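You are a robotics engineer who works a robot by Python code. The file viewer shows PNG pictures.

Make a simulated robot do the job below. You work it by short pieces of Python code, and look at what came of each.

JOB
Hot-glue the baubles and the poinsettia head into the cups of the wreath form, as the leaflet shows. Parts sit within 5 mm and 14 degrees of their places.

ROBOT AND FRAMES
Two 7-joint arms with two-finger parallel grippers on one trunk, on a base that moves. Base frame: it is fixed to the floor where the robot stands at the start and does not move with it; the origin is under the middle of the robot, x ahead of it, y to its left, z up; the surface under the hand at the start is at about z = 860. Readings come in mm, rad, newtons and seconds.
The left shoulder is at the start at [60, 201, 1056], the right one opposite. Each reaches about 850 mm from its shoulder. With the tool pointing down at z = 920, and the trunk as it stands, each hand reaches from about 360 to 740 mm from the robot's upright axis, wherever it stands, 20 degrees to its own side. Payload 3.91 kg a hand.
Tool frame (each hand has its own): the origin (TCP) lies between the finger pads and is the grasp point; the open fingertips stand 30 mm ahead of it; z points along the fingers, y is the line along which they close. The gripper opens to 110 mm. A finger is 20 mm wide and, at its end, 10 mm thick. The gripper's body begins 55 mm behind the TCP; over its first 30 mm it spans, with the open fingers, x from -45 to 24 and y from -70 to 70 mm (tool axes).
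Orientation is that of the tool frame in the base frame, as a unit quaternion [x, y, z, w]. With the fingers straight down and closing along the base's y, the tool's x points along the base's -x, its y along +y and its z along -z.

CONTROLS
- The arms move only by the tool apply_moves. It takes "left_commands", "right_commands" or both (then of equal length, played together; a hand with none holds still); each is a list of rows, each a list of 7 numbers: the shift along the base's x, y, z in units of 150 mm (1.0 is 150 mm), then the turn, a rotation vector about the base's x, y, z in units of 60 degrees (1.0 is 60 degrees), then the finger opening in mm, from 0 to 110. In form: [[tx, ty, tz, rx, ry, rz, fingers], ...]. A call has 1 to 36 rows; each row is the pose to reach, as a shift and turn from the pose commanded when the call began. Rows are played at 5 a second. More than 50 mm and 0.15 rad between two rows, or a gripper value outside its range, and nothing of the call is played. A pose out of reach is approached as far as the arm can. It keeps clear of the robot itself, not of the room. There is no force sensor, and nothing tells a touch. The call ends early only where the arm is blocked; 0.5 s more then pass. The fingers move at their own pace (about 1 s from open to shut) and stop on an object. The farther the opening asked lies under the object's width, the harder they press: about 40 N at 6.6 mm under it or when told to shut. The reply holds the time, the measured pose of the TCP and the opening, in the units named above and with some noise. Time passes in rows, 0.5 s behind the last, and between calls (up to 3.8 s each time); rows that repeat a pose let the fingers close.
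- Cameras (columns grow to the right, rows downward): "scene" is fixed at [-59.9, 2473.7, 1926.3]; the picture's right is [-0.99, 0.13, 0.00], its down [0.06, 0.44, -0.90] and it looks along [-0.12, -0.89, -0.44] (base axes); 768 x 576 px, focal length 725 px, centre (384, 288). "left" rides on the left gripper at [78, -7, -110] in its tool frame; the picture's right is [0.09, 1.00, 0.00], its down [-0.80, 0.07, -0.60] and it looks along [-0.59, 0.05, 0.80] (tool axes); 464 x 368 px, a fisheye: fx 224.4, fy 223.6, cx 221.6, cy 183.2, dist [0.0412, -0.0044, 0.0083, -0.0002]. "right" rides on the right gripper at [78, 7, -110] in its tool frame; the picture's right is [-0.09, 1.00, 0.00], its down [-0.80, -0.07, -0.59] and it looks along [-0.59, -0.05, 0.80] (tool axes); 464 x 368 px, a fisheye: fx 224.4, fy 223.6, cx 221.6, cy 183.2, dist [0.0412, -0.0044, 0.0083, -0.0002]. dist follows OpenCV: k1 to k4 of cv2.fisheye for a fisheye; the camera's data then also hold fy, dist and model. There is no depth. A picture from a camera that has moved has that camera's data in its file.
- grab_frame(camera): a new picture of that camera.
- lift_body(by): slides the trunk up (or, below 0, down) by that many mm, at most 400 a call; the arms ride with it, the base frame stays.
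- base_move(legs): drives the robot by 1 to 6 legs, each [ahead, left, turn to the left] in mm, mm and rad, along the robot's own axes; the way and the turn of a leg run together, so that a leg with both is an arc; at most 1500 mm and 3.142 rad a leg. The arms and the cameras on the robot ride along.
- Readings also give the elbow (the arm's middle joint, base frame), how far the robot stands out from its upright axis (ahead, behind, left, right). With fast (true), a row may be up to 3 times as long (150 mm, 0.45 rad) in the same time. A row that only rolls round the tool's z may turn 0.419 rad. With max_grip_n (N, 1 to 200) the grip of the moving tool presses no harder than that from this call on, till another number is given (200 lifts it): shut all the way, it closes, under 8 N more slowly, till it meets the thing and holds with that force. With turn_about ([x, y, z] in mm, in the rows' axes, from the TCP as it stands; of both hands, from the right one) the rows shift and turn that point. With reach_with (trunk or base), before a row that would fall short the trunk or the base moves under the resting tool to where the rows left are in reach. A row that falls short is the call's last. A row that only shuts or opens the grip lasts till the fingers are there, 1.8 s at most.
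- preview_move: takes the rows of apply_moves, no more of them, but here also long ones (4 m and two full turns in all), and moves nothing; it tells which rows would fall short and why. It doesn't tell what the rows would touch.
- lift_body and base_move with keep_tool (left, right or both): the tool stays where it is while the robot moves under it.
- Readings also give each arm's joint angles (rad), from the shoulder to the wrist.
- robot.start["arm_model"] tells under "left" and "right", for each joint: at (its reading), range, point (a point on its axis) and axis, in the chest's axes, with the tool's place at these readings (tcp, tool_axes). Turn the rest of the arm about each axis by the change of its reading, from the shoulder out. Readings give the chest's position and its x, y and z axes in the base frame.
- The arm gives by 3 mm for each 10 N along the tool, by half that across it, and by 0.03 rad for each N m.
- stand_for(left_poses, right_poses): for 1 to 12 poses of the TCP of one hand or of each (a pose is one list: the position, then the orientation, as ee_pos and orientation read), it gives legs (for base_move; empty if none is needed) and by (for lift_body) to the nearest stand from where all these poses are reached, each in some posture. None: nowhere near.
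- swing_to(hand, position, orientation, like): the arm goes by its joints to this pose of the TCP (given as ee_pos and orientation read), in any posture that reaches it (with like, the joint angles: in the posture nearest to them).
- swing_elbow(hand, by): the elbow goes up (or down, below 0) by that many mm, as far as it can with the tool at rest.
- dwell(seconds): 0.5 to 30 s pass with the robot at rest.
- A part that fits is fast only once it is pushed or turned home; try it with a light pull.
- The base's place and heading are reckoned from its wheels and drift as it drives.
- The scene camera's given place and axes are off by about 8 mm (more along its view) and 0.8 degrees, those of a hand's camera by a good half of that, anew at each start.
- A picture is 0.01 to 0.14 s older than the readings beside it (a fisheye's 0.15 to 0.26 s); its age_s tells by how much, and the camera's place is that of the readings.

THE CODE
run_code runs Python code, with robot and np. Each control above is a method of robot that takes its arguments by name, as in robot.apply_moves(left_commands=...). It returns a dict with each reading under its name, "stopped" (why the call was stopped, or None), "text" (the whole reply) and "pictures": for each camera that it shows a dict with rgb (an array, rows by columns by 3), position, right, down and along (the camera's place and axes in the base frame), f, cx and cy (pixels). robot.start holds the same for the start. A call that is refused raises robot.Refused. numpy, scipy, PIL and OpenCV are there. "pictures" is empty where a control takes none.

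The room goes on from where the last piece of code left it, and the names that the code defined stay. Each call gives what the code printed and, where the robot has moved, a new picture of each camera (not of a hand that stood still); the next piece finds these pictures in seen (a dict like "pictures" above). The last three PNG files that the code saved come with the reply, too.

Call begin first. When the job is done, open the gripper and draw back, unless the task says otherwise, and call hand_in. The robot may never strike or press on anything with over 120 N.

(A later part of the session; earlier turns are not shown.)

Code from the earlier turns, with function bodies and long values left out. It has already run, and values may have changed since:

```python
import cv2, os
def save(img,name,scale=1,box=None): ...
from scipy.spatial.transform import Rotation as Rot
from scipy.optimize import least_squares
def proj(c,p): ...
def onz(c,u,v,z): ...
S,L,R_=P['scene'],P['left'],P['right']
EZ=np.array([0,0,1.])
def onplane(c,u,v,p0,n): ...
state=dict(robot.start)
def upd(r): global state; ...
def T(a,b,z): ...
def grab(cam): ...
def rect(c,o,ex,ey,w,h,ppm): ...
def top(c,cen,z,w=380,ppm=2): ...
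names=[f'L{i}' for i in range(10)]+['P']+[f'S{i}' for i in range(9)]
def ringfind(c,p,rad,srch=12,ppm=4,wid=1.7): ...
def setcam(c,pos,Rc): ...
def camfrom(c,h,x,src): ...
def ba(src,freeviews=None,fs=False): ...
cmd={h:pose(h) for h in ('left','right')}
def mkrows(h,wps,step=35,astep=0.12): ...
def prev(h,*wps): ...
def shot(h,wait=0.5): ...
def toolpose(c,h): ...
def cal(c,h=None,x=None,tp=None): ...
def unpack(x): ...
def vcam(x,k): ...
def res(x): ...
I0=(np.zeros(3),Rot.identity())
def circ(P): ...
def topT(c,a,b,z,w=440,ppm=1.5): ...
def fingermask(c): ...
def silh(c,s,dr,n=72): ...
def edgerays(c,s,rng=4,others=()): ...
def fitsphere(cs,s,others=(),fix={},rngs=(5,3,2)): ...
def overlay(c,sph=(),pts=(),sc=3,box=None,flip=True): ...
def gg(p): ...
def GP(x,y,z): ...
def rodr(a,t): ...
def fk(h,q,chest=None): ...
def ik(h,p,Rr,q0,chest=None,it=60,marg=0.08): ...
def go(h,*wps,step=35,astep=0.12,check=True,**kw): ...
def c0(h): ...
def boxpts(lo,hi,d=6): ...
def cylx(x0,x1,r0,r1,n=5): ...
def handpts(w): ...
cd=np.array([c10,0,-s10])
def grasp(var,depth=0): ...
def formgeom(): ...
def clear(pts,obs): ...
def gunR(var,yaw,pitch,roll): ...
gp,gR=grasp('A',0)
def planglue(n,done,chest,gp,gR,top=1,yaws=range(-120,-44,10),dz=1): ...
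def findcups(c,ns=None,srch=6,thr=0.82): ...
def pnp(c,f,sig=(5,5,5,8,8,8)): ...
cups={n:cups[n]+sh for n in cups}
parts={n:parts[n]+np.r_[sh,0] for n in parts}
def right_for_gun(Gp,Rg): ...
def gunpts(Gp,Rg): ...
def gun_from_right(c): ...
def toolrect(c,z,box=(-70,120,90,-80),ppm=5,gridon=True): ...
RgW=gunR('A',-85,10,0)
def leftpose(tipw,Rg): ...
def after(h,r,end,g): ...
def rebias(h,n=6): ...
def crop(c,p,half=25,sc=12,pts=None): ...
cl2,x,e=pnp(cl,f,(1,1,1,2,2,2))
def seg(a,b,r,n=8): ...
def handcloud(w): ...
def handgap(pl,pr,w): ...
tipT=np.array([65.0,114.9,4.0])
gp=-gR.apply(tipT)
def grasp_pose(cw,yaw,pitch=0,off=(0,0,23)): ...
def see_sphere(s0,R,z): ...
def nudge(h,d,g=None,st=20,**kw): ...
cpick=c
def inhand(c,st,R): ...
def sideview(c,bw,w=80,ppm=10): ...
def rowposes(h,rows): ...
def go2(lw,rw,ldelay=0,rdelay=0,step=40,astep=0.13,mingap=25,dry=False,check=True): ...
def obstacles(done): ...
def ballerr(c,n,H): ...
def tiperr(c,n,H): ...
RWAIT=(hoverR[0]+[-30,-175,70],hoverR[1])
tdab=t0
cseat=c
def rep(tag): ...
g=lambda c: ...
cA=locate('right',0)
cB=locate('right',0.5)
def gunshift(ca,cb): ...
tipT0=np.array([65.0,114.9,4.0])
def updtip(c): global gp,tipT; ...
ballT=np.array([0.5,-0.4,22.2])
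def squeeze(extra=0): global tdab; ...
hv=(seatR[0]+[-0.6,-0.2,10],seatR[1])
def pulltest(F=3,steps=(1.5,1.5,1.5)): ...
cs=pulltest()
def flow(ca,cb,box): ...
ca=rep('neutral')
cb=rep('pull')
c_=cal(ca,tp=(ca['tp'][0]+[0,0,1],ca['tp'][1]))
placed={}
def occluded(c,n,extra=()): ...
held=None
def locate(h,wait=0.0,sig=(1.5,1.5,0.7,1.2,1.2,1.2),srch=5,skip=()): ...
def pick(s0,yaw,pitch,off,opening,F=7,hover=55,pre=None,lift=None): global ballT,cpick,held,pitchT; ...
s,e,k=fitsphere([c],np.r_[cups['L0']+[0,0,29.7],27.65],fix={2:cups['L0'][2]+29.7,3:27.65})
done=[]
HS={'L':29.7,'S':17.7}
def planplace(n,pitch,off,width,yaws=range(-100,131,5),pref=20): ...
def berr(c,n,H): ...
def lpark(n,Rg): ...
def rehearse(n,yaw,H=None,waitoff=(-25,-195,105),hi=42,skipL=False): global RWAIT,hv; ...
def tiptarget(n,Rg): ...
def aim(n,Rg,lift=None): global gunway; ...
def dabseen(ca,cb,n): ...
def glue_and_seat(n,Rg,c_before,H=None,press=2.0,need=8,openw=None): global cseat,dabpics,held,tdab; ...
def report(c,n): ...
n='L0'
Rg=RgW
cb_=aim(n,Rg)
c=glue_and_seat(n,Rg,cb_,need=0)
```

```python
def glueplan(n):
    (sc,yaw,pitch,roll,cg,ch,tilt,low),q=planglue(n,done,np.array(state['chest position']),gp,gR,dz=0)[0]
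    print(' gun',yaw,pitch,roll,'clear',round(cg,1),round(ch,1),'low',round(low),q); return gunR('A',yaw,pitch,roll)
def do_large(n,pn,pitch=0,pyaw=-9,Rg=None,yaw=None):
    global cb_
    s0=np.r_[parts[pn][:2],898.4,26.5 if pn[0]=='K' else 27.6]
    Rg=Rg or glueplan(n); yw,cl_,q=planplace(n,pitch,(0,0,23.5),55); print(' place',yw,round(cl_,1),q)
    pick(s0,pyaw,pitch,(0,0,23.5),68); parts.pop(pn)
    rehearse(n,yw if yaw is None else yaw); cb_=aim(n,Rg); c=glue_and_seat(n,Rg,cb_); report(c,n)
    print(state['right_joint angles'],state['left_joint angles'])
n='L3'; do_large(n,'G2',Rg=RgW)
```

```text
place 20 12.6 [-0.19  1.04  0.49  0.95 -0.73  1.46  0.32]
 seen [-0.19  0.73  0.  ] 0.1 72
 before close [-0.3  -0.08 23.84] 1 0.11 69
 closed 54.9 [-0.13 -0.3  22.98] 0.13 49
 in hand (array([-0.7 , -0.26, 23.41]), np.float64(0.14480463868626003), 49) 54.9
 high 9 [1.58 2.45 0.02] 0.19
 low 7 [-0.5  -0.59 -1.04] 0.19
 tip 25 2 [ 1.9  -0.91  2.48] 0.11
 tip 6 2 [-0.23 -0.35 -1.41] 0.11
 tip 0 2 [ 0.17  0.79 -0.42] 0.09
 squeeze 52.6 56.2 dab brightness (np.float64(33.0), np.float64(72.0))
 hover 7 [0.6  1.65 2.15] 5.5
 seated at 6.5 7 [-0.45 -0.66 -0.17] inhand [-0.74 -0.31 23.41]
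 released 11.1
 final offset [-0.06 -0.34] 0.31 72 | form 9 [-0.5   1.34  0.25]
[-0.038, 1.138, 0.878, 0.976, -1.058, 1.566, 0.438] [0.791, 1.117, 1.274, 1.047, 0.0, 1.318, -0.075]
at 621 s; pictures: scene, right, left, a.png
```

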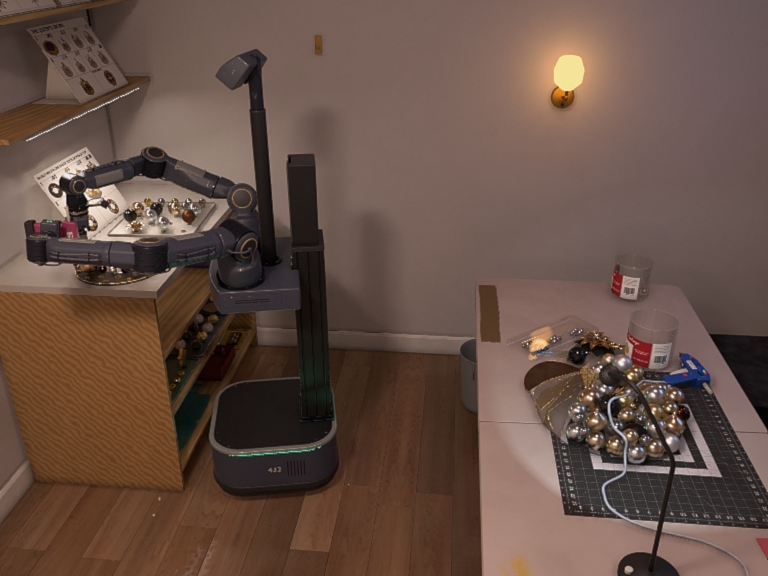

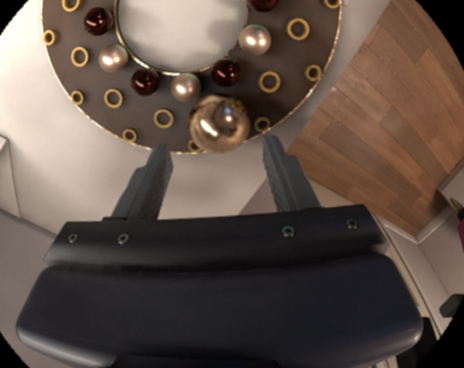

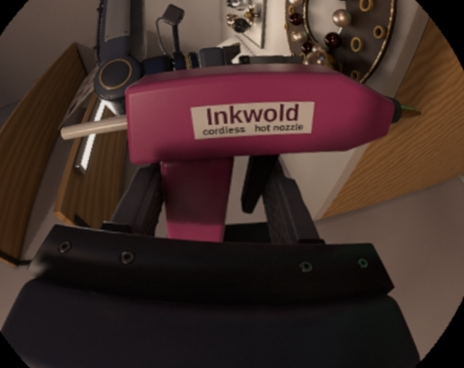

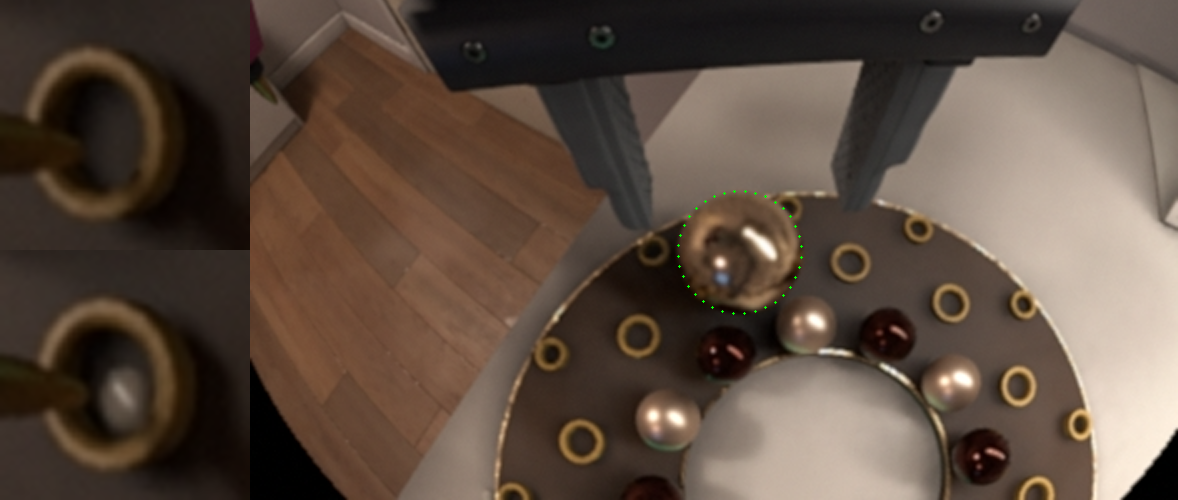

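```python
c=cal(shot('left',0)); print(gunshift(cl2,c),tipT,state['left_grip_width'])
for nm,box in [('label left',(186,100,215,140)),('label right',(290,92,320,135)),('Ink',(205,102,240,124))]:
    a=g(cl2)[box[1]:box[3],box[0]:box[2]].astype(np.float32); b=g(c)[box[1]-8:box[3]+8,box[0]-8:box[2]+8].astype(np.float32)
    m=cv2.matchTemplate(cv2.resize(b,None,fx=10,fy=10,interpolation=cv2.INTER_CUBIC),cv2.resize(a,None,fx=10,fy=10,interpolation=cv2.INTER_CUBIC),cv2.TM_CCOEFF_NORMED); _,sc,_,l=cv2.minMaxLoc(m); print(nm,np.array(l)/10-8,sc)
save(np.vstack([x['rgb'][50:250,40:464] for x in (cl2,c)]),'a.png',3.2)
```

```text
[0.5  2.75] [ 63.65 115.     4.  ] 56.2
label left [0.5 1.9] 0.9794009327888489
label right [0.2 3.5] 0.9814198613166809
Ink [0.6 2.2] 0.981632649898529
at 621 s; pictures: a.png
```

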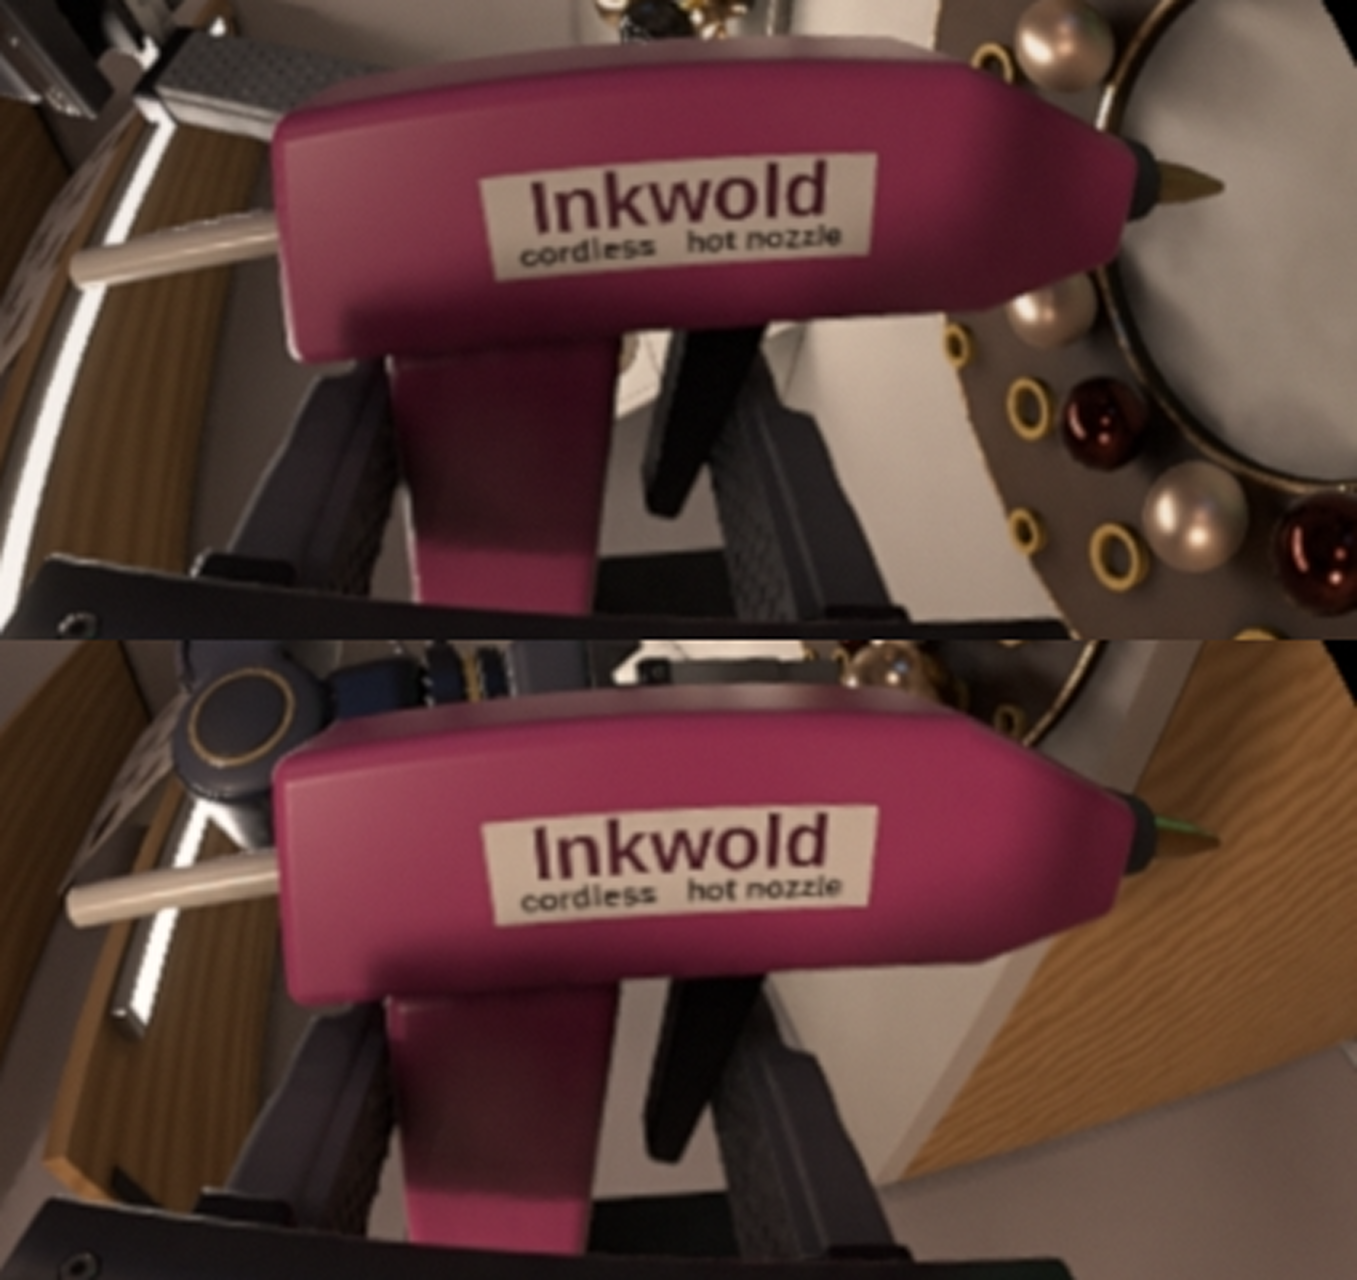

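```python
gR0=gR
LB=[(186,100,215,140),(290,92,320,135),(205,102,240,136),(245,98,290,134)]
ccT=cal(cl2,tp=I0)
def updtip(c):
    global tipT,gp,gR
    A=[];B=[]
    for box in LB:
        a=g(cl2)[box[1]:box[3],box[0]:box[2]].astype(np.float32); b=g(c)[box[1]-14:box[3]+14,box[0]-14:box[2]+14].astype(np.float32)
        m=cv2.matchTemplate(cv2.resize(b,None,fx=8,fy=8,interpolation=cv2.INTER_CUBIC),cv2.resize(a,None,fx=8,fy=8,interpolation=cv2.INTER_CUBIC),cv2.TM_CCOEFF_NORMED); _,sc,_,l=cv2.minMaxLoc(m)
        assert sc>0.85,sc
        u=np.array([(box[0]+box[2])/2,(box[1]+box[3])/2]); A.append(onplane(ccT,*u,[0,0,-12],EZ)); B.append(u+np.array(l)/8-14)
    A=np.array(A);B=np.array(B)
    tf=lambda x,P_:Rot.from_rotvec([0,0,x[3]/100]).apply(P_)+x[:3]
    s=least_squares(lambda x:np.r_[(proj(ccT,tf(x,A))-B).ravel()/0.12,x[2]/0.7],np.zeros(4))
    tipT=tf(s.x,tipT0); gR=gR0*Rot.from_rotvec([0,0,-s.x[3]/100]); gp=-gR.apply(tipT)
    return s.x
print(updtip(c),tipT,proj(ccT,tipT),'seen',(40+1217/3.2-.35,50+(842-640)/3.2-.35))
def aim(n,Rg):
    global gunway
    updtip(shot('left',0)); tt=tiptarget(n,Rg); d=Rg.apply([1,0,0]); back=-d/-d[2]
    gunway=[leftpose(tt+back*25,Rg),leftpose(tt+back*50+[0,0,32],Rg)]
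    top_=gunway[1]; pk=lpark(n,Rg)
    go2([(0.5*(pk[0]+top_[0])+[0,0,10],Rg*gR),top_,leftpose(tt+back*50,Rg),gunway[0]+(None,25)],None)
    for H in (25,6,0,0,0,0):
        c=locate('left',0.5); x=updtip(c); e=c['tp'][0]+c['tp'][1].apply(tipT)-(tt+back*H); print(' tip',H,c['n'],e,round(c['e'],2),x if H==25 else ''); assert np.linalg.norm(e)<7
        nxt={25:6,6:0,0:0}[H]
        if H==0 and np.linalg.norm(e[:2])<0.8 and abs(e[2])<1.0: break
        nudge('left',-e*(0.85 if H else 0.6)+back*(nxt-H),st=10,check=False)
    else: c=locate('left',0.5)
    return c
n='L6'; do_large(n,'G3',Rg=gunR('A',-88,12,5))
```

```text
[-0.89 -0.44 -0.17  1.65] [ 62.21 115.51   3.83] [420.77 112.54] seen (419.9625, 112.775)
 place -30 6.1 [ 0.05  0.72  0.34  1.3  -0.59  1.28  0.95]
 seen [0.69 0.08 0.  ] 0.11 72
 before close [ 0.49  0.17 23.58] 1 0.13 69
 closed 55.1 [-0.59 -0.43 24.18] 0.13 49
 in hand (array([-0.94, -0.23, 23.88]), np.float64(0.17834284859139693), 50) 55.1
 high 7 [0.62 3.77 1.86] 0.08
 low 6 [-0.47 -0.93 -0.96] 0.08
 tip 25 2 [0.59 0.   0.92] 0.15 [-0.93 -0.44 -0.26  2.  ]
 tip 6 4 [0.56 0.52 0.18] 0.14 
 tip 0 4 [-0.16 -0.08 -0.07] 0.16 
 squeeze 52.4 56.6 dab brightness (np.float64(39.0), np.float64(89.0))
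 hover 5 [ 0.97 -0.81 -0.29] 5.2
 seated at 6.3 5 [ 0.7   0.33 -2.51] inhand [-1.64 -1.02 23.88]
 pressed more [ 0.3   0.43 -2.53]
 released 11.9
 final offset [-0.46 -0.23] 0.17 72 | form 7 [-0.01  1.3   0.14]
[0.325, 0.86, 0.848, 1.325, -0.944, 1.428, 1.143] [0.714, 1.131, 1.271, 1.196, -0.023, 1.103, -0.019]
at 664 s; pictures: scene, right, left, a.png
```

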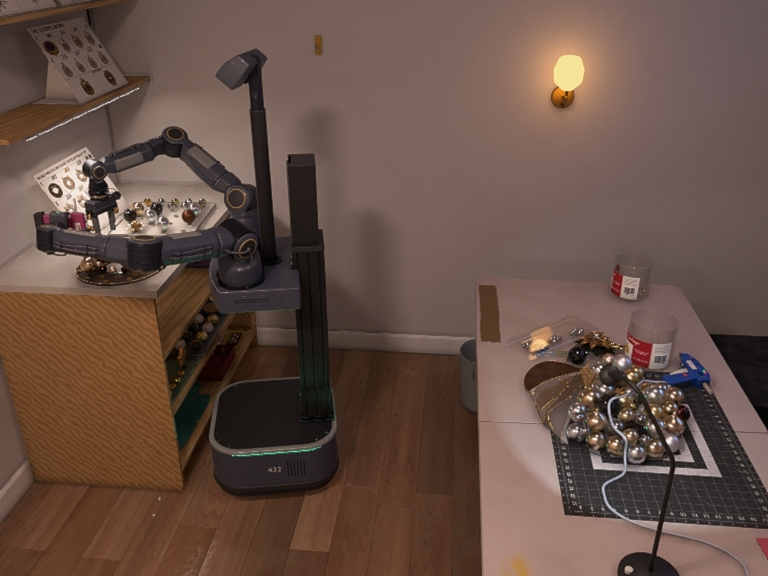

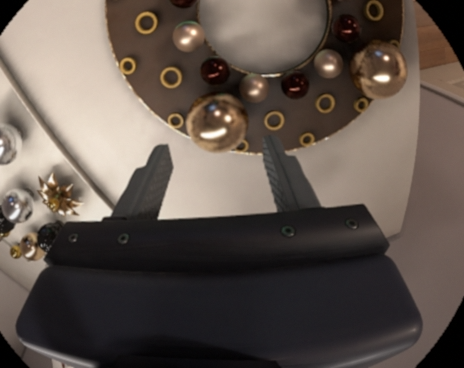

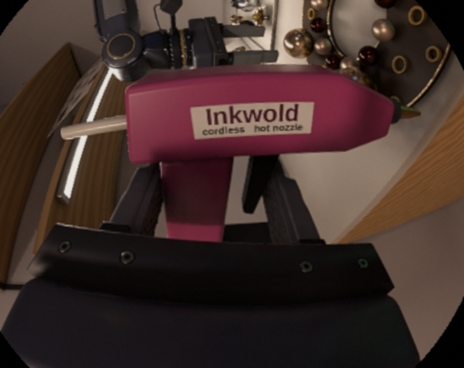

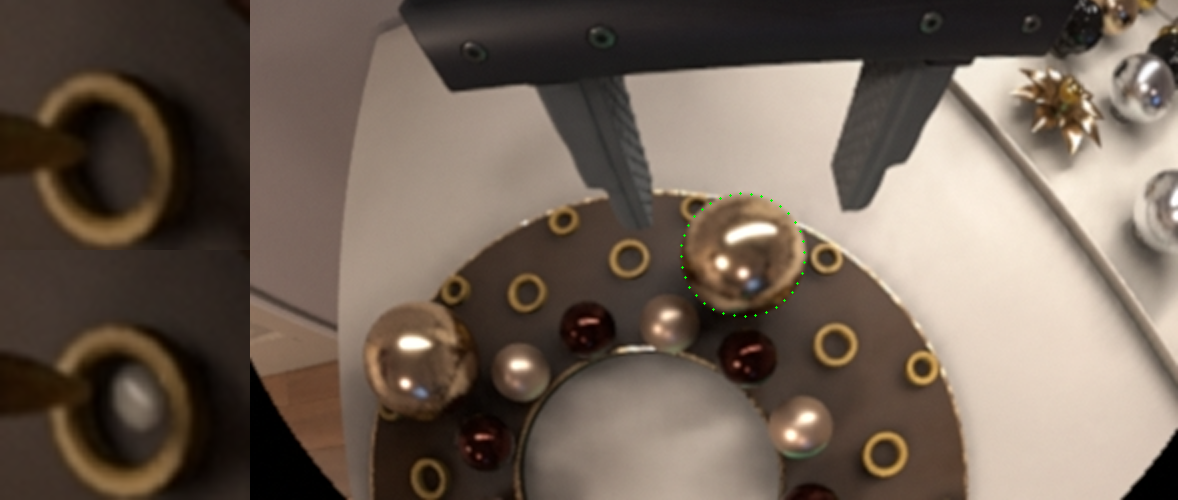

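```python
for pt_ in (0,12):
    p,Rr=grasp_pose(parts['G4'],-9,pt_,(0,0,23.5)); print(pt_,ik('right',p+[0,0,80],Rr,state['right_joint angles']))
n='L9'; do_large(n,'G4',pitch=12)
```

```text
0 (array([ 0.78,  0.98,  0.87,  0.43, -1.04,  1.7 , -0.35]), np.float64(0.0007533673320298972))
12 (array([ 1.01,  0.84,  0.98,  0.83, -0.95,  1.39, -0.22]), np.float64(0.0007065942248271463))
 gun -80 10 5 clear 26.4 19.6 low 930 [ 0.05  0.94  0.52  1.92  1.8   0.55 -1.64]
 place 20 24.6 [ 0.17  0.3   0.57  2.07 -0.67  0.85  0.45]
 seen [0.45 0.11 0.  ] 0.11 72
 before close [-0.18  0.06 23.45] 0 0.11 69
 closed 54.6 [ 0.2  -0.26 23.11] 0.2 48
 in hand (array([-0.1 , -0.07, 23.28]), np.float64(0.20458950885216964), 48) 54.6
 high 5 [-0.01  3.02 -0.41] 0.06
 low 3 [ 0.7  -0.11  0.01] 0.04
 tip 25 2 [ 0.45 -0.48  2.04] 0.15 [-0.96 -0.72 -0.22  2.2 ]
 tip 6 3 [ 0.52 -0.14 -1.01] 0.1 
 tip 0 3 [ 0.4   0.34 -0.02] 0.11 
 squeeze 52.3 57.3 dab brightness (np.float64(42.0), np.float64(100.0))
 hover 3 [-0.   -0.01 -0.57] 5.7
 seated at 6.6 3 [ 0.34  0.8  -1.73] inhand [-1.1   0.   23.28]
 pressed more [ 0.06  0.73 -1.83]
 released 11.6
 final offset [0.59 0.99] 0.44 62 | form 4 [0.7  1.12 0.51]
[0.552, 0.475, 1.066, 2.079, -0.937, 0.998, 0.67] [1.098, 0.988, 1.44, 1.801, 0.063, 0.853, -0.042]
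at 705 s; pictures: scene, right, left, a.png
```

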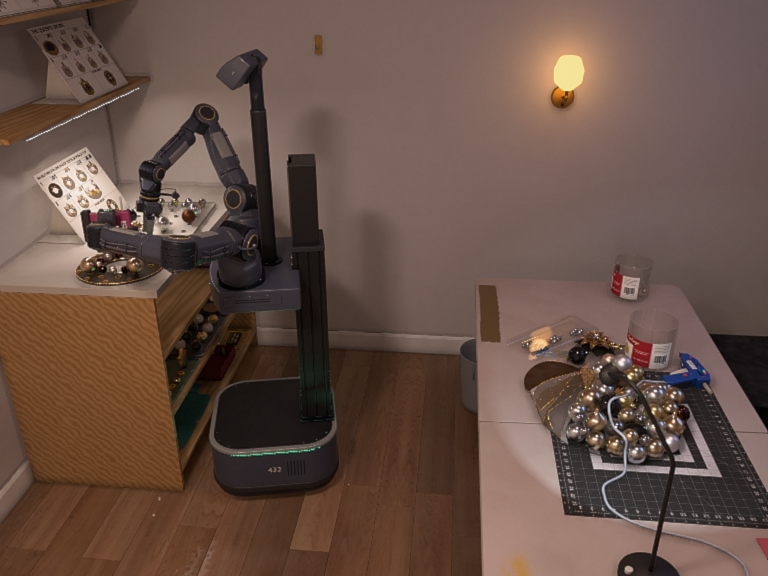

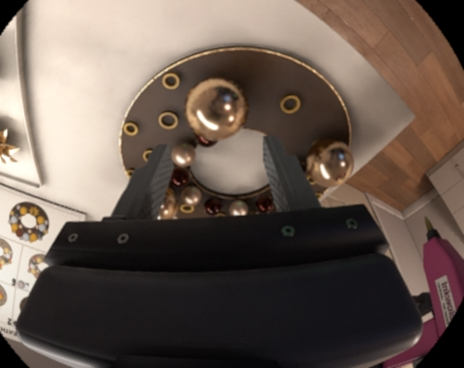

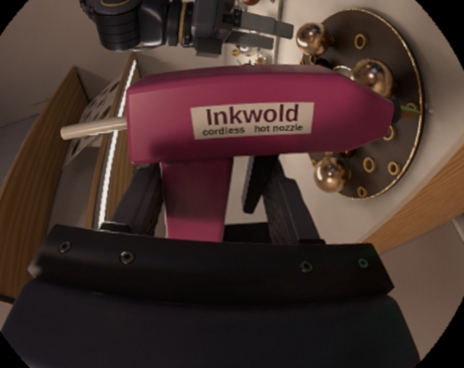

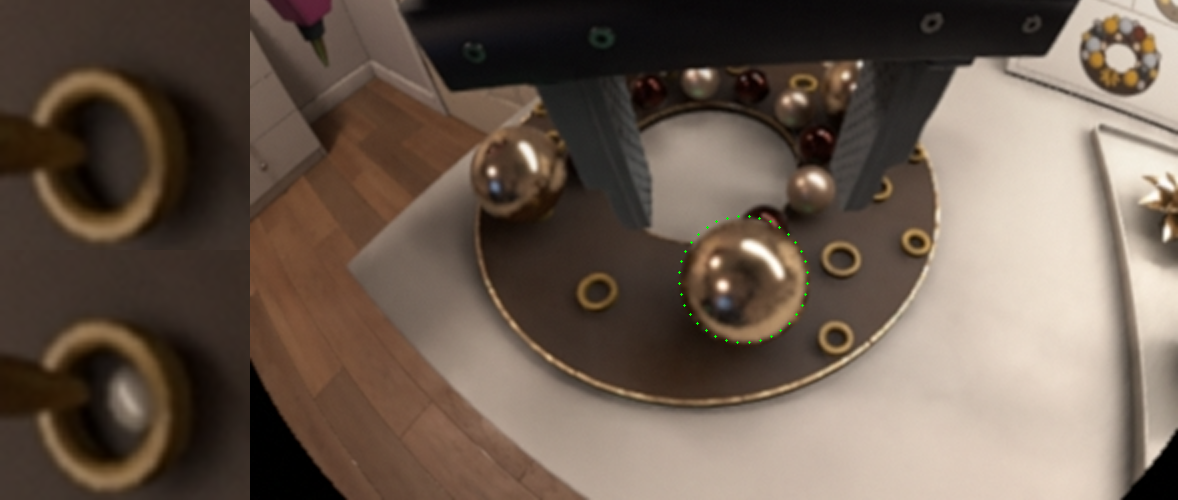

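```python
POIN=np.r_[T(628,-202,878),44]
def planpick(pn,pitch,off,opening,pref=0,yaws=range(-70,81,5),lift=80):
    obs_=np.array([parts[m] for m in parts if m!=pn]+[POIN]); H=handpts(opening); H=H[H[:,2]>-70]; out=[]
    for yaw in yaws:
        p,Rr=grasp_pose(parts[pn],yaw,pitch,off)
        cl_=min(clear(Rr.apply(H)+p+[0,0,dz],obs_) for dz in(0,8,16))
        out.append((min(cl_,9)-0.03*abs(yaw-pref),yaw,cl_))
    out.sort(reverse=True)
    for sc,yaw,cl_ in out:
        p,Rr=grasp_pose(parts[pn],yaw,pitch,off)
        q,e=ik('right',p+[0,0,lift],Rr,state['right_joint angles'],None,100,0.1)
        if e<2e-3 and q[3]>0.45: return yaw,cl_,q
def do_large(n,pn,pitch=0,Rg=None,yaw=None):
    global cb_
    s0=np.r_[parts[pn][:2],898.4,26.5 if pn[0]=='K' else 27.6]
    Rg=Rg or glueplan(n); yw,cl_,q=planplace(n,pitch,(0,0,23.5),55); print(' place',yw,round(cl_,1),q)
    pyaw,cp,q=planpick(pn,pitch,(0,0,23.5),68); print(' pick',pyaw,round(cp,1),q); assert min(cp,cl_)>4
    pick(s0,pyaw,pitch,(0,0,23.5),68); parts.pop(pn)
    rehearse(n,yw if yaw is None else yaw); cb_=aim(n,Rg); c=glue_and_seat(n,Rg,cb_); report(c,n)
    print(state['right_joint angles'],state['left_joint angles'])
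n='L1'; do_large(n,'V2')
```

```text
gun -80 0 0 clear 16.6 54.2 low 916 [ 0.34  0.9   0.28  1.66  1.25  1.1  -1.11]
 place 65 4.6 [-0.18  0.91  0.65  1.35 -0.79  1.36 -0.13]
 pick 0 30.2 [ 1.2   0.39  1.03  1.72 -0.72  1.23  0.04]
 seen [-1.18 -0.82  0.  ] 0.1 71
 before close [-0.    0.5  24.25] 3 0.1 72
 closed 54.7 [-0.44 -0.24 24.43] 0.11 48
 in hand (array([-0.33, -0.63, 24.34]), np.float64(0.26145978492257527), 48) 54.7
 high 3 [-0.82  3.33  0.56] 0.11
 low 3 [-0.49 -0.29  0.63] 0.12
Traceback (most recent call last):
  File "code70", line 22, in <module>
    n='L1'; do_large(n,'V2')
            ~~~~~~~~^^^^^^^^
  File "code70", line 20, in do_large
    rehearse(n,yw if yaw is None else yaw); cb_=aim(n,Rg); c=glue_and_seat(n,Rg,cb_); report(c,n)
                                                ~~~^^^^^^
  File "code68", line 26, in aim
    c=locate('left',0.5); x=updtip(c); e=c['tp'][0]+c['tp'][1].apply(tipT)-(tt+back*H); print(' tip',H,c['n'],e,round(c['e'],2),x if H==25 else ''); assert np.linalg.norm(e)<7
                            ~~~~~~^^^
  File "code68", line 11, in updtip
    assert sc>0.85,sc
           ^^^^^^^
AssertionError: 0.819329023361206
at 731 s; pictures: scene, right, left
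```

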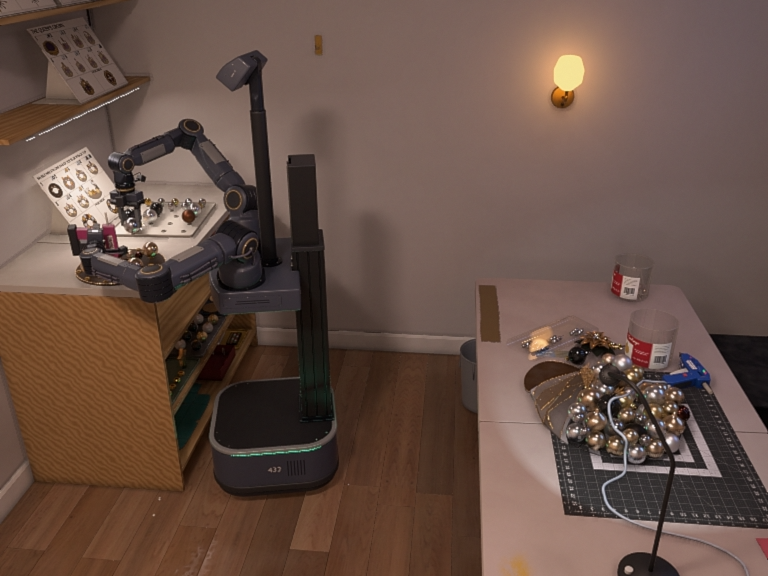

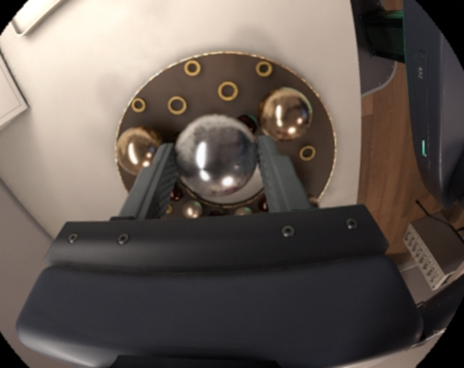

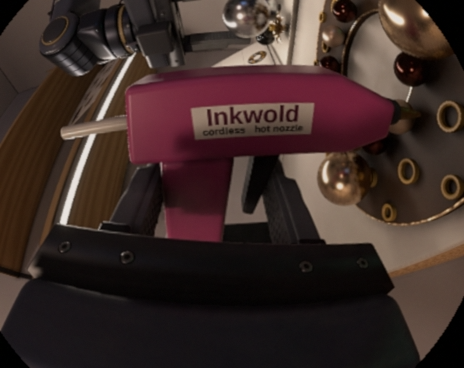

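```python
def hp(c):
    a=c['rgb'][...,1].astype(np.float32); a=np.log(a+8); return a-cv2.GaussianBlur(a,(0,0),3)
hp2=hp(cl2)
def updtip(c):
    global tipT,gp,gR
    A=[];B=[]; hc=hp(c)
    for box in LB:
        a=hp2[box[1]:box[3],box[0]:box[2]]; b=hc[box[1]-14:box[3]+14,box[0]-14:box[2]+14]
        m=cv2.matchTemplate(cv2.resize(b,None,fx=8,fy=8,interpolation=cv2.INTER_CUBIC),cv2.resize(a,None,fx=8,fy=8,interpolation=cv2.INTER_CUBIC),cv2.TM_CCOEFF_NORMED); _,sc,_,l=cv2.minMaxLoc(m)
        assert sc>0.7,sc
        u=np.array([(box[0]+box[2])/2,(box[1]+box[3])/2]); A.append(onplane(ccT,*u,[0,0,-12],EZ)); B.append(u+np.array(l)/8-14)
    A=np.array(A);B=np.array(B)
    tf=lambda x,P_:Rot.from_rotvec([0,0,x[3]/100]).apply(P_)+x[:3]
    s=least_squares(lambda x:np.r_[(proj(ccT,tf(x,A))-B).ravel()/0.12,x[2]/0.7],np.zeros(4))
    tipT=tf(s.x,tipT0); gR=gR0*Rot.from_rotvec([0,0,-s.x[3]/100]); gp=-gR.apply(tipT)
    return s.x
print(updtip(shot('left',0)),tipT)
def planplace(n,pitch,off,width,yaws=range(-100,131,5),pref=20):
    obs_=obstacles(done); H=handpts(width+9); H=H[H[:,2]>-70]; out=[]
    for yaw in yaws:
        p,Rr=grasp_pose(cups[n]+[0,0,HS[n[0]]-1],yaw,pitch,off); W=[Rr.apply(H)+p+[0,0,dz] for dz in(0,8,16)]
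        cb=min(clear(w,obs_[:9]) for w in W); cp=min(clear(w,obs_[9:]) for w in W)
        out.append((min(cp,12)+0.5*min(cb,4)-0.015*abs(yaw-pref),yaw,cp,cb))
    out.sort(reverse=True)
    for sc,yaw,cp,cb in out:
        p,Rr=grasp_pose(cups[n]+[0,0,HS[n[0]]],yaw,pitch,off)
        q,e=ik('right',p+[0,0,70],Rr,[0,0.8,0.4,1.2,-0.7,1.3,0.6],None,100,0.12)
        if e<2e-3 and q[3]>0.45: print(' beads',round(cb,1)); return yaw,cp,q
Rg=gunR('A',-80,0,0)
go2([gunway[1],lpark(n,RgW)],None)
yw,cp,q=planplace(n,0,ballT,55); print(yw,cp,q)
rehearse(n,yw); cb_=aim(n,Rg); c=glue_and_seat(n,Rg,cb_); report(c,n)
```

```text
[-1.14 -0.63 -0.19  2.23] [ 61.29 115.69   3.81]
 beads 3.1
5 19.93953138782108 [-0.28  0.87  0.48  1.35 -0.66  1.3   0.84]
 high 6 [1.58 3.14 0.22] 0.12
 low 3 [-0.28 -0.23 -0.84] 0.08
 tip 25 4 [-0.23  0.45  0.51] 0.42 [-1.41 -0.59 -0.32  2.25]
 tip 6 4 [ 0.49  0.66 -0.44] 0.46 
 tip 0 4 [ 0.95 -0.39  0.33] 0.49 
 tip 0 4 [ 1.07 -1.11  0.89] 0.49 
 tip 0 4 [ 0.11 -0.51  0.79] 0.48 
 squeeze 52.5 56.5 dab brightness (np.float64(40.0), np.float64(60.100000000000136))
 hover 2 [-0.01 -0.35 -1.94] 4.5
 seated at 5.4 3 [-0.3   0.12  0.14] inhand [-0.5  -0.13 24.34]
 released 9.8
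 final offset [-0.13  0.45] 0.27 65 | form 7 [ 0.52  0.96 -0.38]
at 761 s; pictures: scene, right, left, a.png
```

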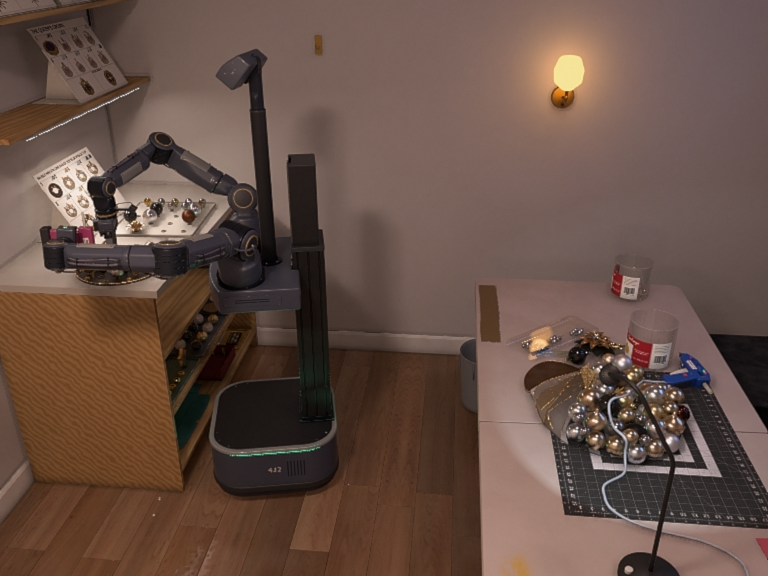

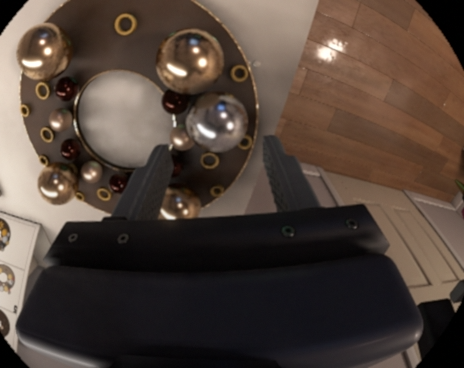

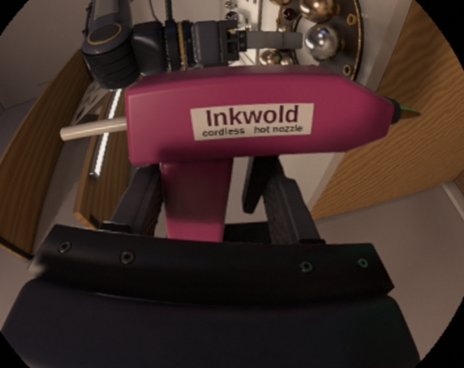

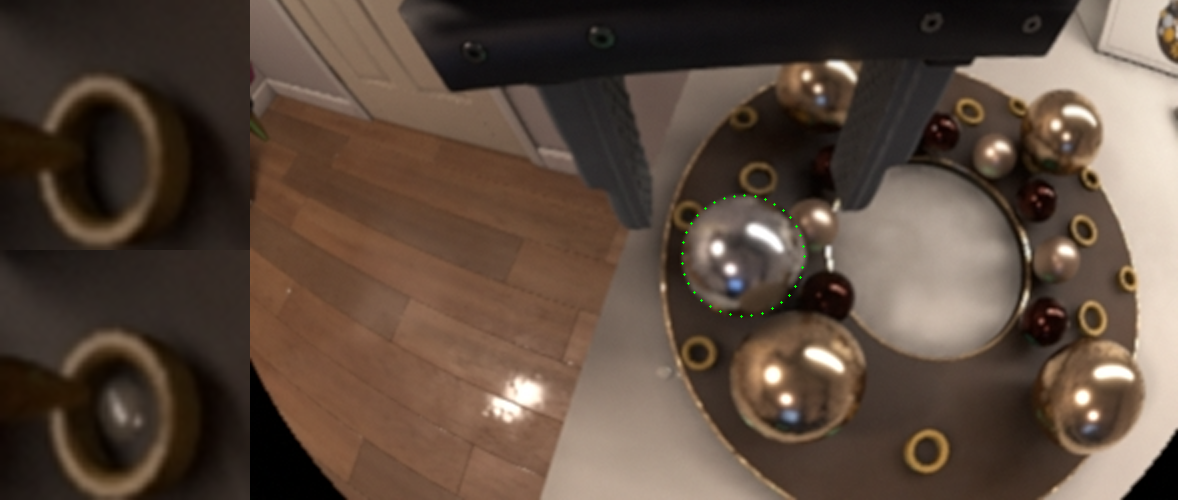

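```python
print('spot',onz(c,463-((663-250+.5)/2-.5),249-((372+.5)/2-.5),860))
sc_=grab('scene')
a=S['rgb'][440:576,60:330]; b=sc_['rgb'][440:576,60:330]
save(np.vstack([a,b]),'a.png',4)
im=rect(c,np.array([800,330,860.]),np.array([0,-1.,0]),np.array([-1.,0,0]),300,420,2.6); save(im,'b.png')
```

```text
spot [523.94 156.57 860.  ]
at 761 s; pictures: a.png, b.png
```

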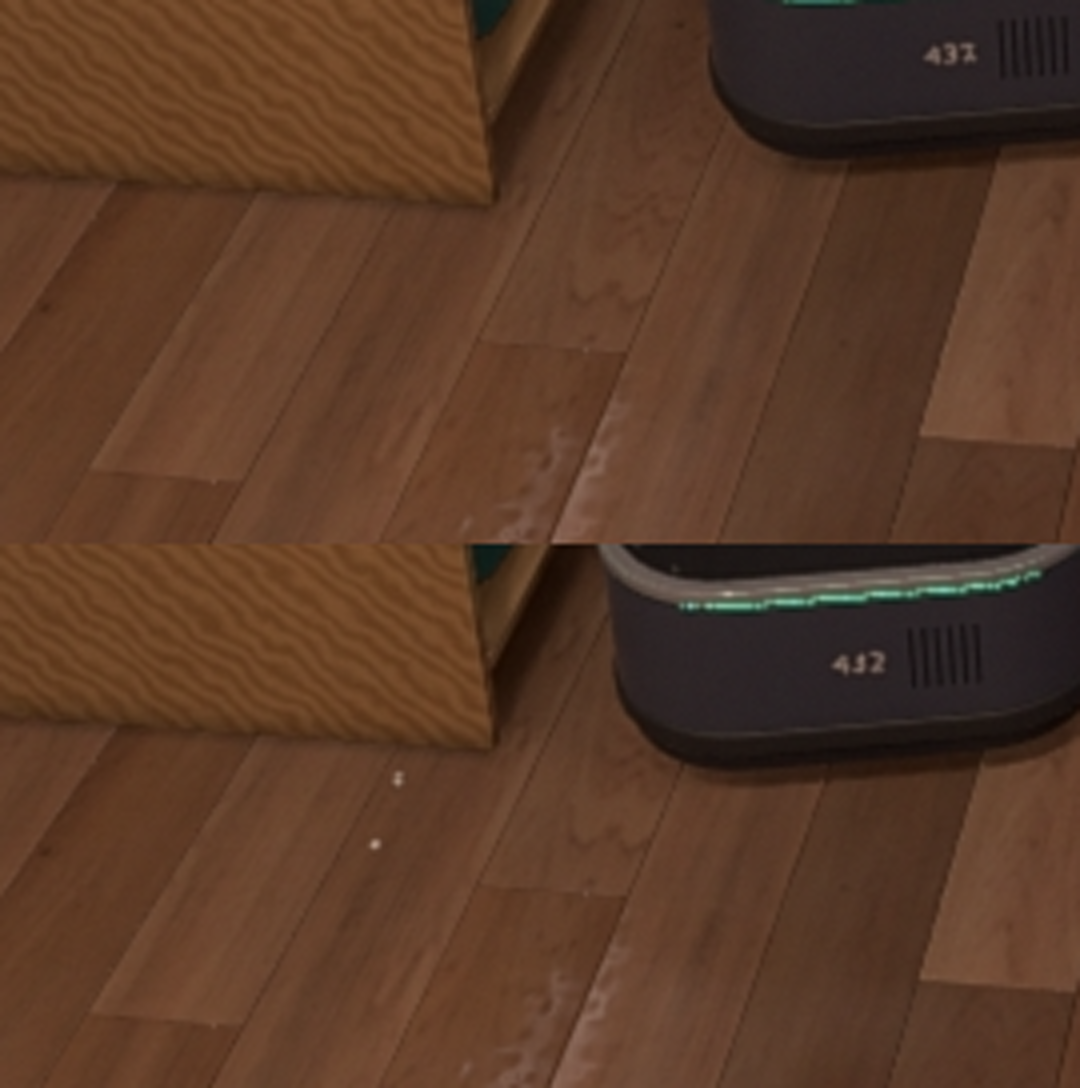

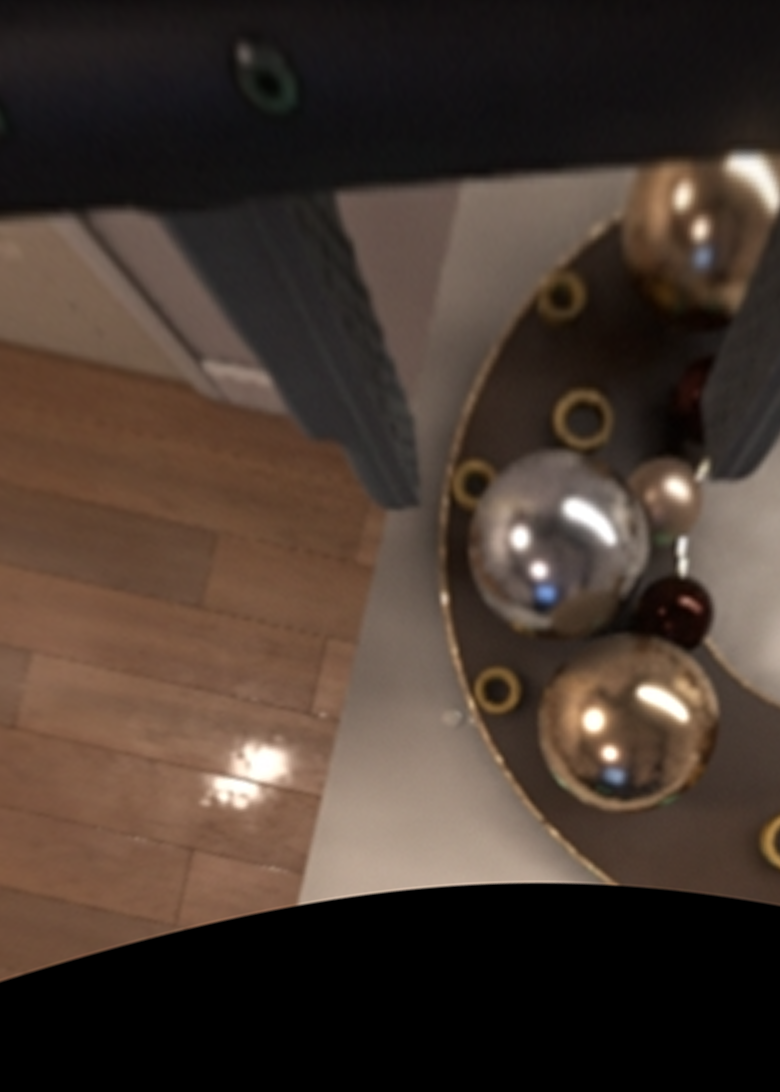

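```python
print(onz(S,159.6,498,0),onz(S,153.7,515,0))
ims=[]
for x in (cA,cB,cs[0],c):
    ims.append(rect(x,np.array([570,200,860.]),np.array([0,-1.,0]),np.array([-1.,0,0]),80,90,4))
save(np.hstack(ims),'a.png')
```

```text
[506.73 262.15   0.  ] [515.35 351.17  -0.  ]
at 761 s; pictures: a.png
```

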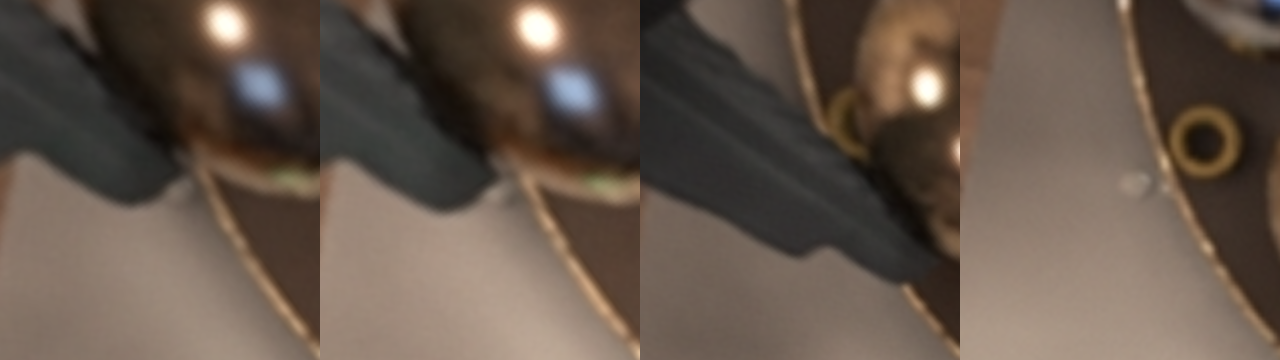

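```python
def squeeze(extra=0):
    global tdab
    tdab=state['time_s']; out=[]
    go('left',(None,None,0),(None,None,0),max_grip_n=40,check=False); w=state['left_grip_width']; out.append(shot('left',0))
    go('left',(cmd['left'][0]+[0,0,1],None,0),(cmd['left'][0]+[0,0,3],None,0),max_grip_n=4,check=False)
    if state['left_grip_width']<55.9:
        print(' trigger slow',state['left_grip_width']); go('left',(None,None,0),max_grip_n=3,check=False)
    out.append(shot('left',0))
    return w,state['left_grip_width'],out
n='L4'; do_large(n,'V1')
```

```text
gun -90 5 0 clear 16.1 20.9 low 924 [-0.02  1.3   0.2   0.82  1.04  1.2  -0.58]
 beads 2.2
 place 95 22.0 [-0.02  1.05  0.68  0.94 -0.89  1.52 -1.04]
 pick 20 10.5 [ 1.59  0.28  0.87  1.59 -0.51  1.16 -0.96]
 seen [-0.05  0.15  0.  ] 0.12 72
 before close [ 1.06  0.3  23.88] 1 0.11 67
 closed 54.6 [ 0.36 -0.33 23.93] 0.18 46
 in hand (array([ 0.54, -0.34, 23.91]), np.float64(0.3004005126365943), 48) 54.6
 high 5 [0.96 1.14 1.27] 0.15
 low 4 [-0.4   0.11 -0.88] 0.13
 tip 25 3 [ 1.36 -0.69  0.48] 0.17 [-1.44 -0.74 -0.55  2.29]
 tip 6 2 [-0.21 -0.71  1.05] 0.04 
 tip 0 1 [-0.96  0.96  0.83] 0.0 
 tip 0 1 [-0.74  0.3   0.2 ] 0.01 
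 tip 0 1 [-0.09 -0.54 -0.31] 0.0 
 squeeze 52.7 56.2 dab brightness (np.float64(28.0), np.float64(28.0))
Traceback (most recent call last):
  File "code74", line 11, in <module>
    n='L4'; do_large(n,'V1')
            ~~~~~~~~^^^^^^^^
  File "code70", line 20, in do_large
    rehearse(n,yw if yaw is None else yaw); cb_=aim(n,Rg); c=glue_and_seat(n,Rg,cb_); report(c,n)
                                                             ~~~~~~~~~~~~~^^^^^^^^^^
  File "code65", line 63, in glue_and_seat
    if need and b[1]-b[0]<need: raise RuntimeError('no dab seen')
                                ^^^^^^^^^^^^^^^^^^^^^^^^^^^^^^^^^
RuntimeError: no dab seen
at 794 s; pictures: scene, right, left
```

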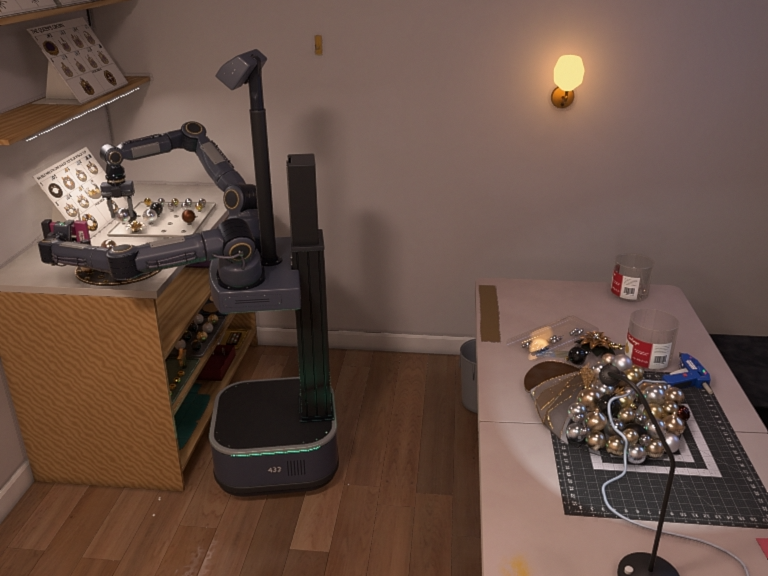

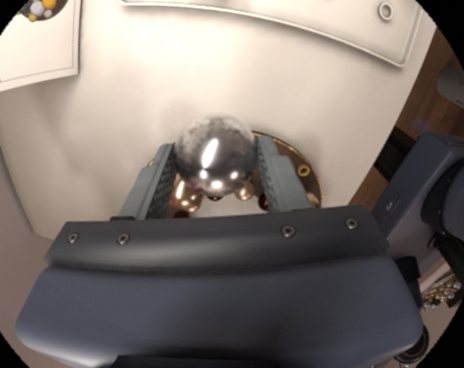

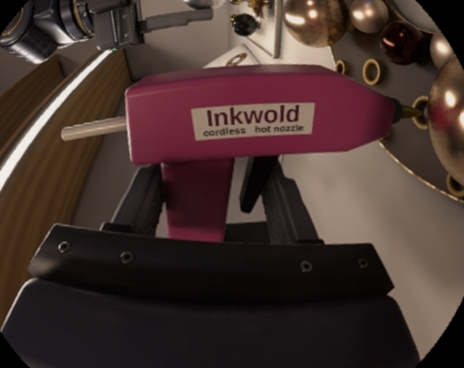

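```python
def swap_plan(n,Rg):
    lw=[(gunway[0][0]+(cmd['left'][0]-leftpose(tiptarget(n,Rg),Rg)[0]),None,None,30),gunway[1]+(None,48),(0.5*(lpark(n,Rg)[0]+gunway[1][0])+[0,0,10],Rg*gR),lpark(n,RgW)]
    rw=[(hv[0]+[0,0,66],hv[1]),(None,None)]
    for rd in range(0,8):
        k,gaps=go2(lw,rw,rdelay=rd,step=48,dry=True)
        if gaps.min()>45: break
    assert gaps.min()>45,gaps
    return lw,rw,rd
def seat(n,H,press=2.0,openw=None):
    global held,cseat
    go('right',(hv[0]+[0,0,22],hv[1],None,48),(hv[0],hv[1],None,22),(None,None),(None,None),check=False)
    c=locate('right',0); e=berr(c,n,H+10); print(' hover',c['n'],e,round(state['time_s']-tdab,1))
    if np.linalg.norm(e[:2])>1.8 or abs(e[2])>3:
        assert np.linalg.norm(e)<6
        go('right',(cmd['right'][0]-e*0.8,None),(None,None),(None,None),check=False); c=locate('right',0); e=berr(c,n,H+10); print(' hover',c['n'],e)
    p=cmd['right'][0]-e*[0.65,0.65,0.7]
    go('right',(p+[0,0,-3.5],None),(p+[0,0,-10-press],None,None,8),(None,None),check=False); ts=state['time_s']-tdab
    c=locate('right',0.5); e=berr(c,n,H); print(' seated at',round(ts,1),c['n'],e,'inhand',inhand(c,ballT,held)[0] if n!='P' else ''); cseat=c
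    if e[2]>2.2: raise RuntimeError('not down')
    if e[2]<-1.6 or e[2]>1.0: nudge('right',[0,0,-1.5],check=False); c=locate('right',0.5); print(' pressed more',berr(c,n,H))
    upd(robot.dwell(seconds=2.5))
    nudge('right',[0,0,1.2],check=False)
    ow=openw or round(2*held+8)
    go('right',(None,None,ow),(None,None,ow),check=False); print(' released',round(state['time_s']-tdab,1))
    R=held; held=None
    go('left',(None,None,0),max_grip_n=7,check=False)
    p=cmd['right'][0]; go('right',(p+[0,0,20],None,None,10),(p+[0,0,62],None,None,25))
    done.append(n); c=locate('right',0.5)
    if n!='P':
        s,e,k=fitsphere([c],np.r_[cups[n]+[0,0,H],R],[o for o in obstacles(done[:-1])],fix={2:cups[n][2]+H,3:R},rngs=(2.5,1.5)); placed[n]=s; print(' final offset',s[:2]-cups[n][:2],round(e,2),k,'| form',c['n'],c['x'][:3])
    return c
Rg=gunR('A',-90,5,0); print(state['time_s']-tdab)
lw,rw,rd=swap_plan(n,Rg); go2(lw,rw,rdelay=rd,step=48,check=False)
cd_=cal(shot('right',0)); look=crop(cd_,cups[n],20,6,[])[0]
c=seat(n,HS['L'])
save(np.hstack([cv2.resize(look,(500,500)),overlay(c,[placed[n]],sc=2,box=(0,0,464,250))]),'a.png')
```

```text
2.0
 hover 4 [-0.59  1.15  0.31] 5.5
 seated at 6.3 3 [ 0.44 -0.04 -1.01] inhand [ 0.67  0.04 23.91]
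 released 10.7
 final offset [0.88 0.42] 0.2 58 | form 5 [-1.06 -0.1  -0.04]
at 805 s; pictures: scene, right, left, a.png
```

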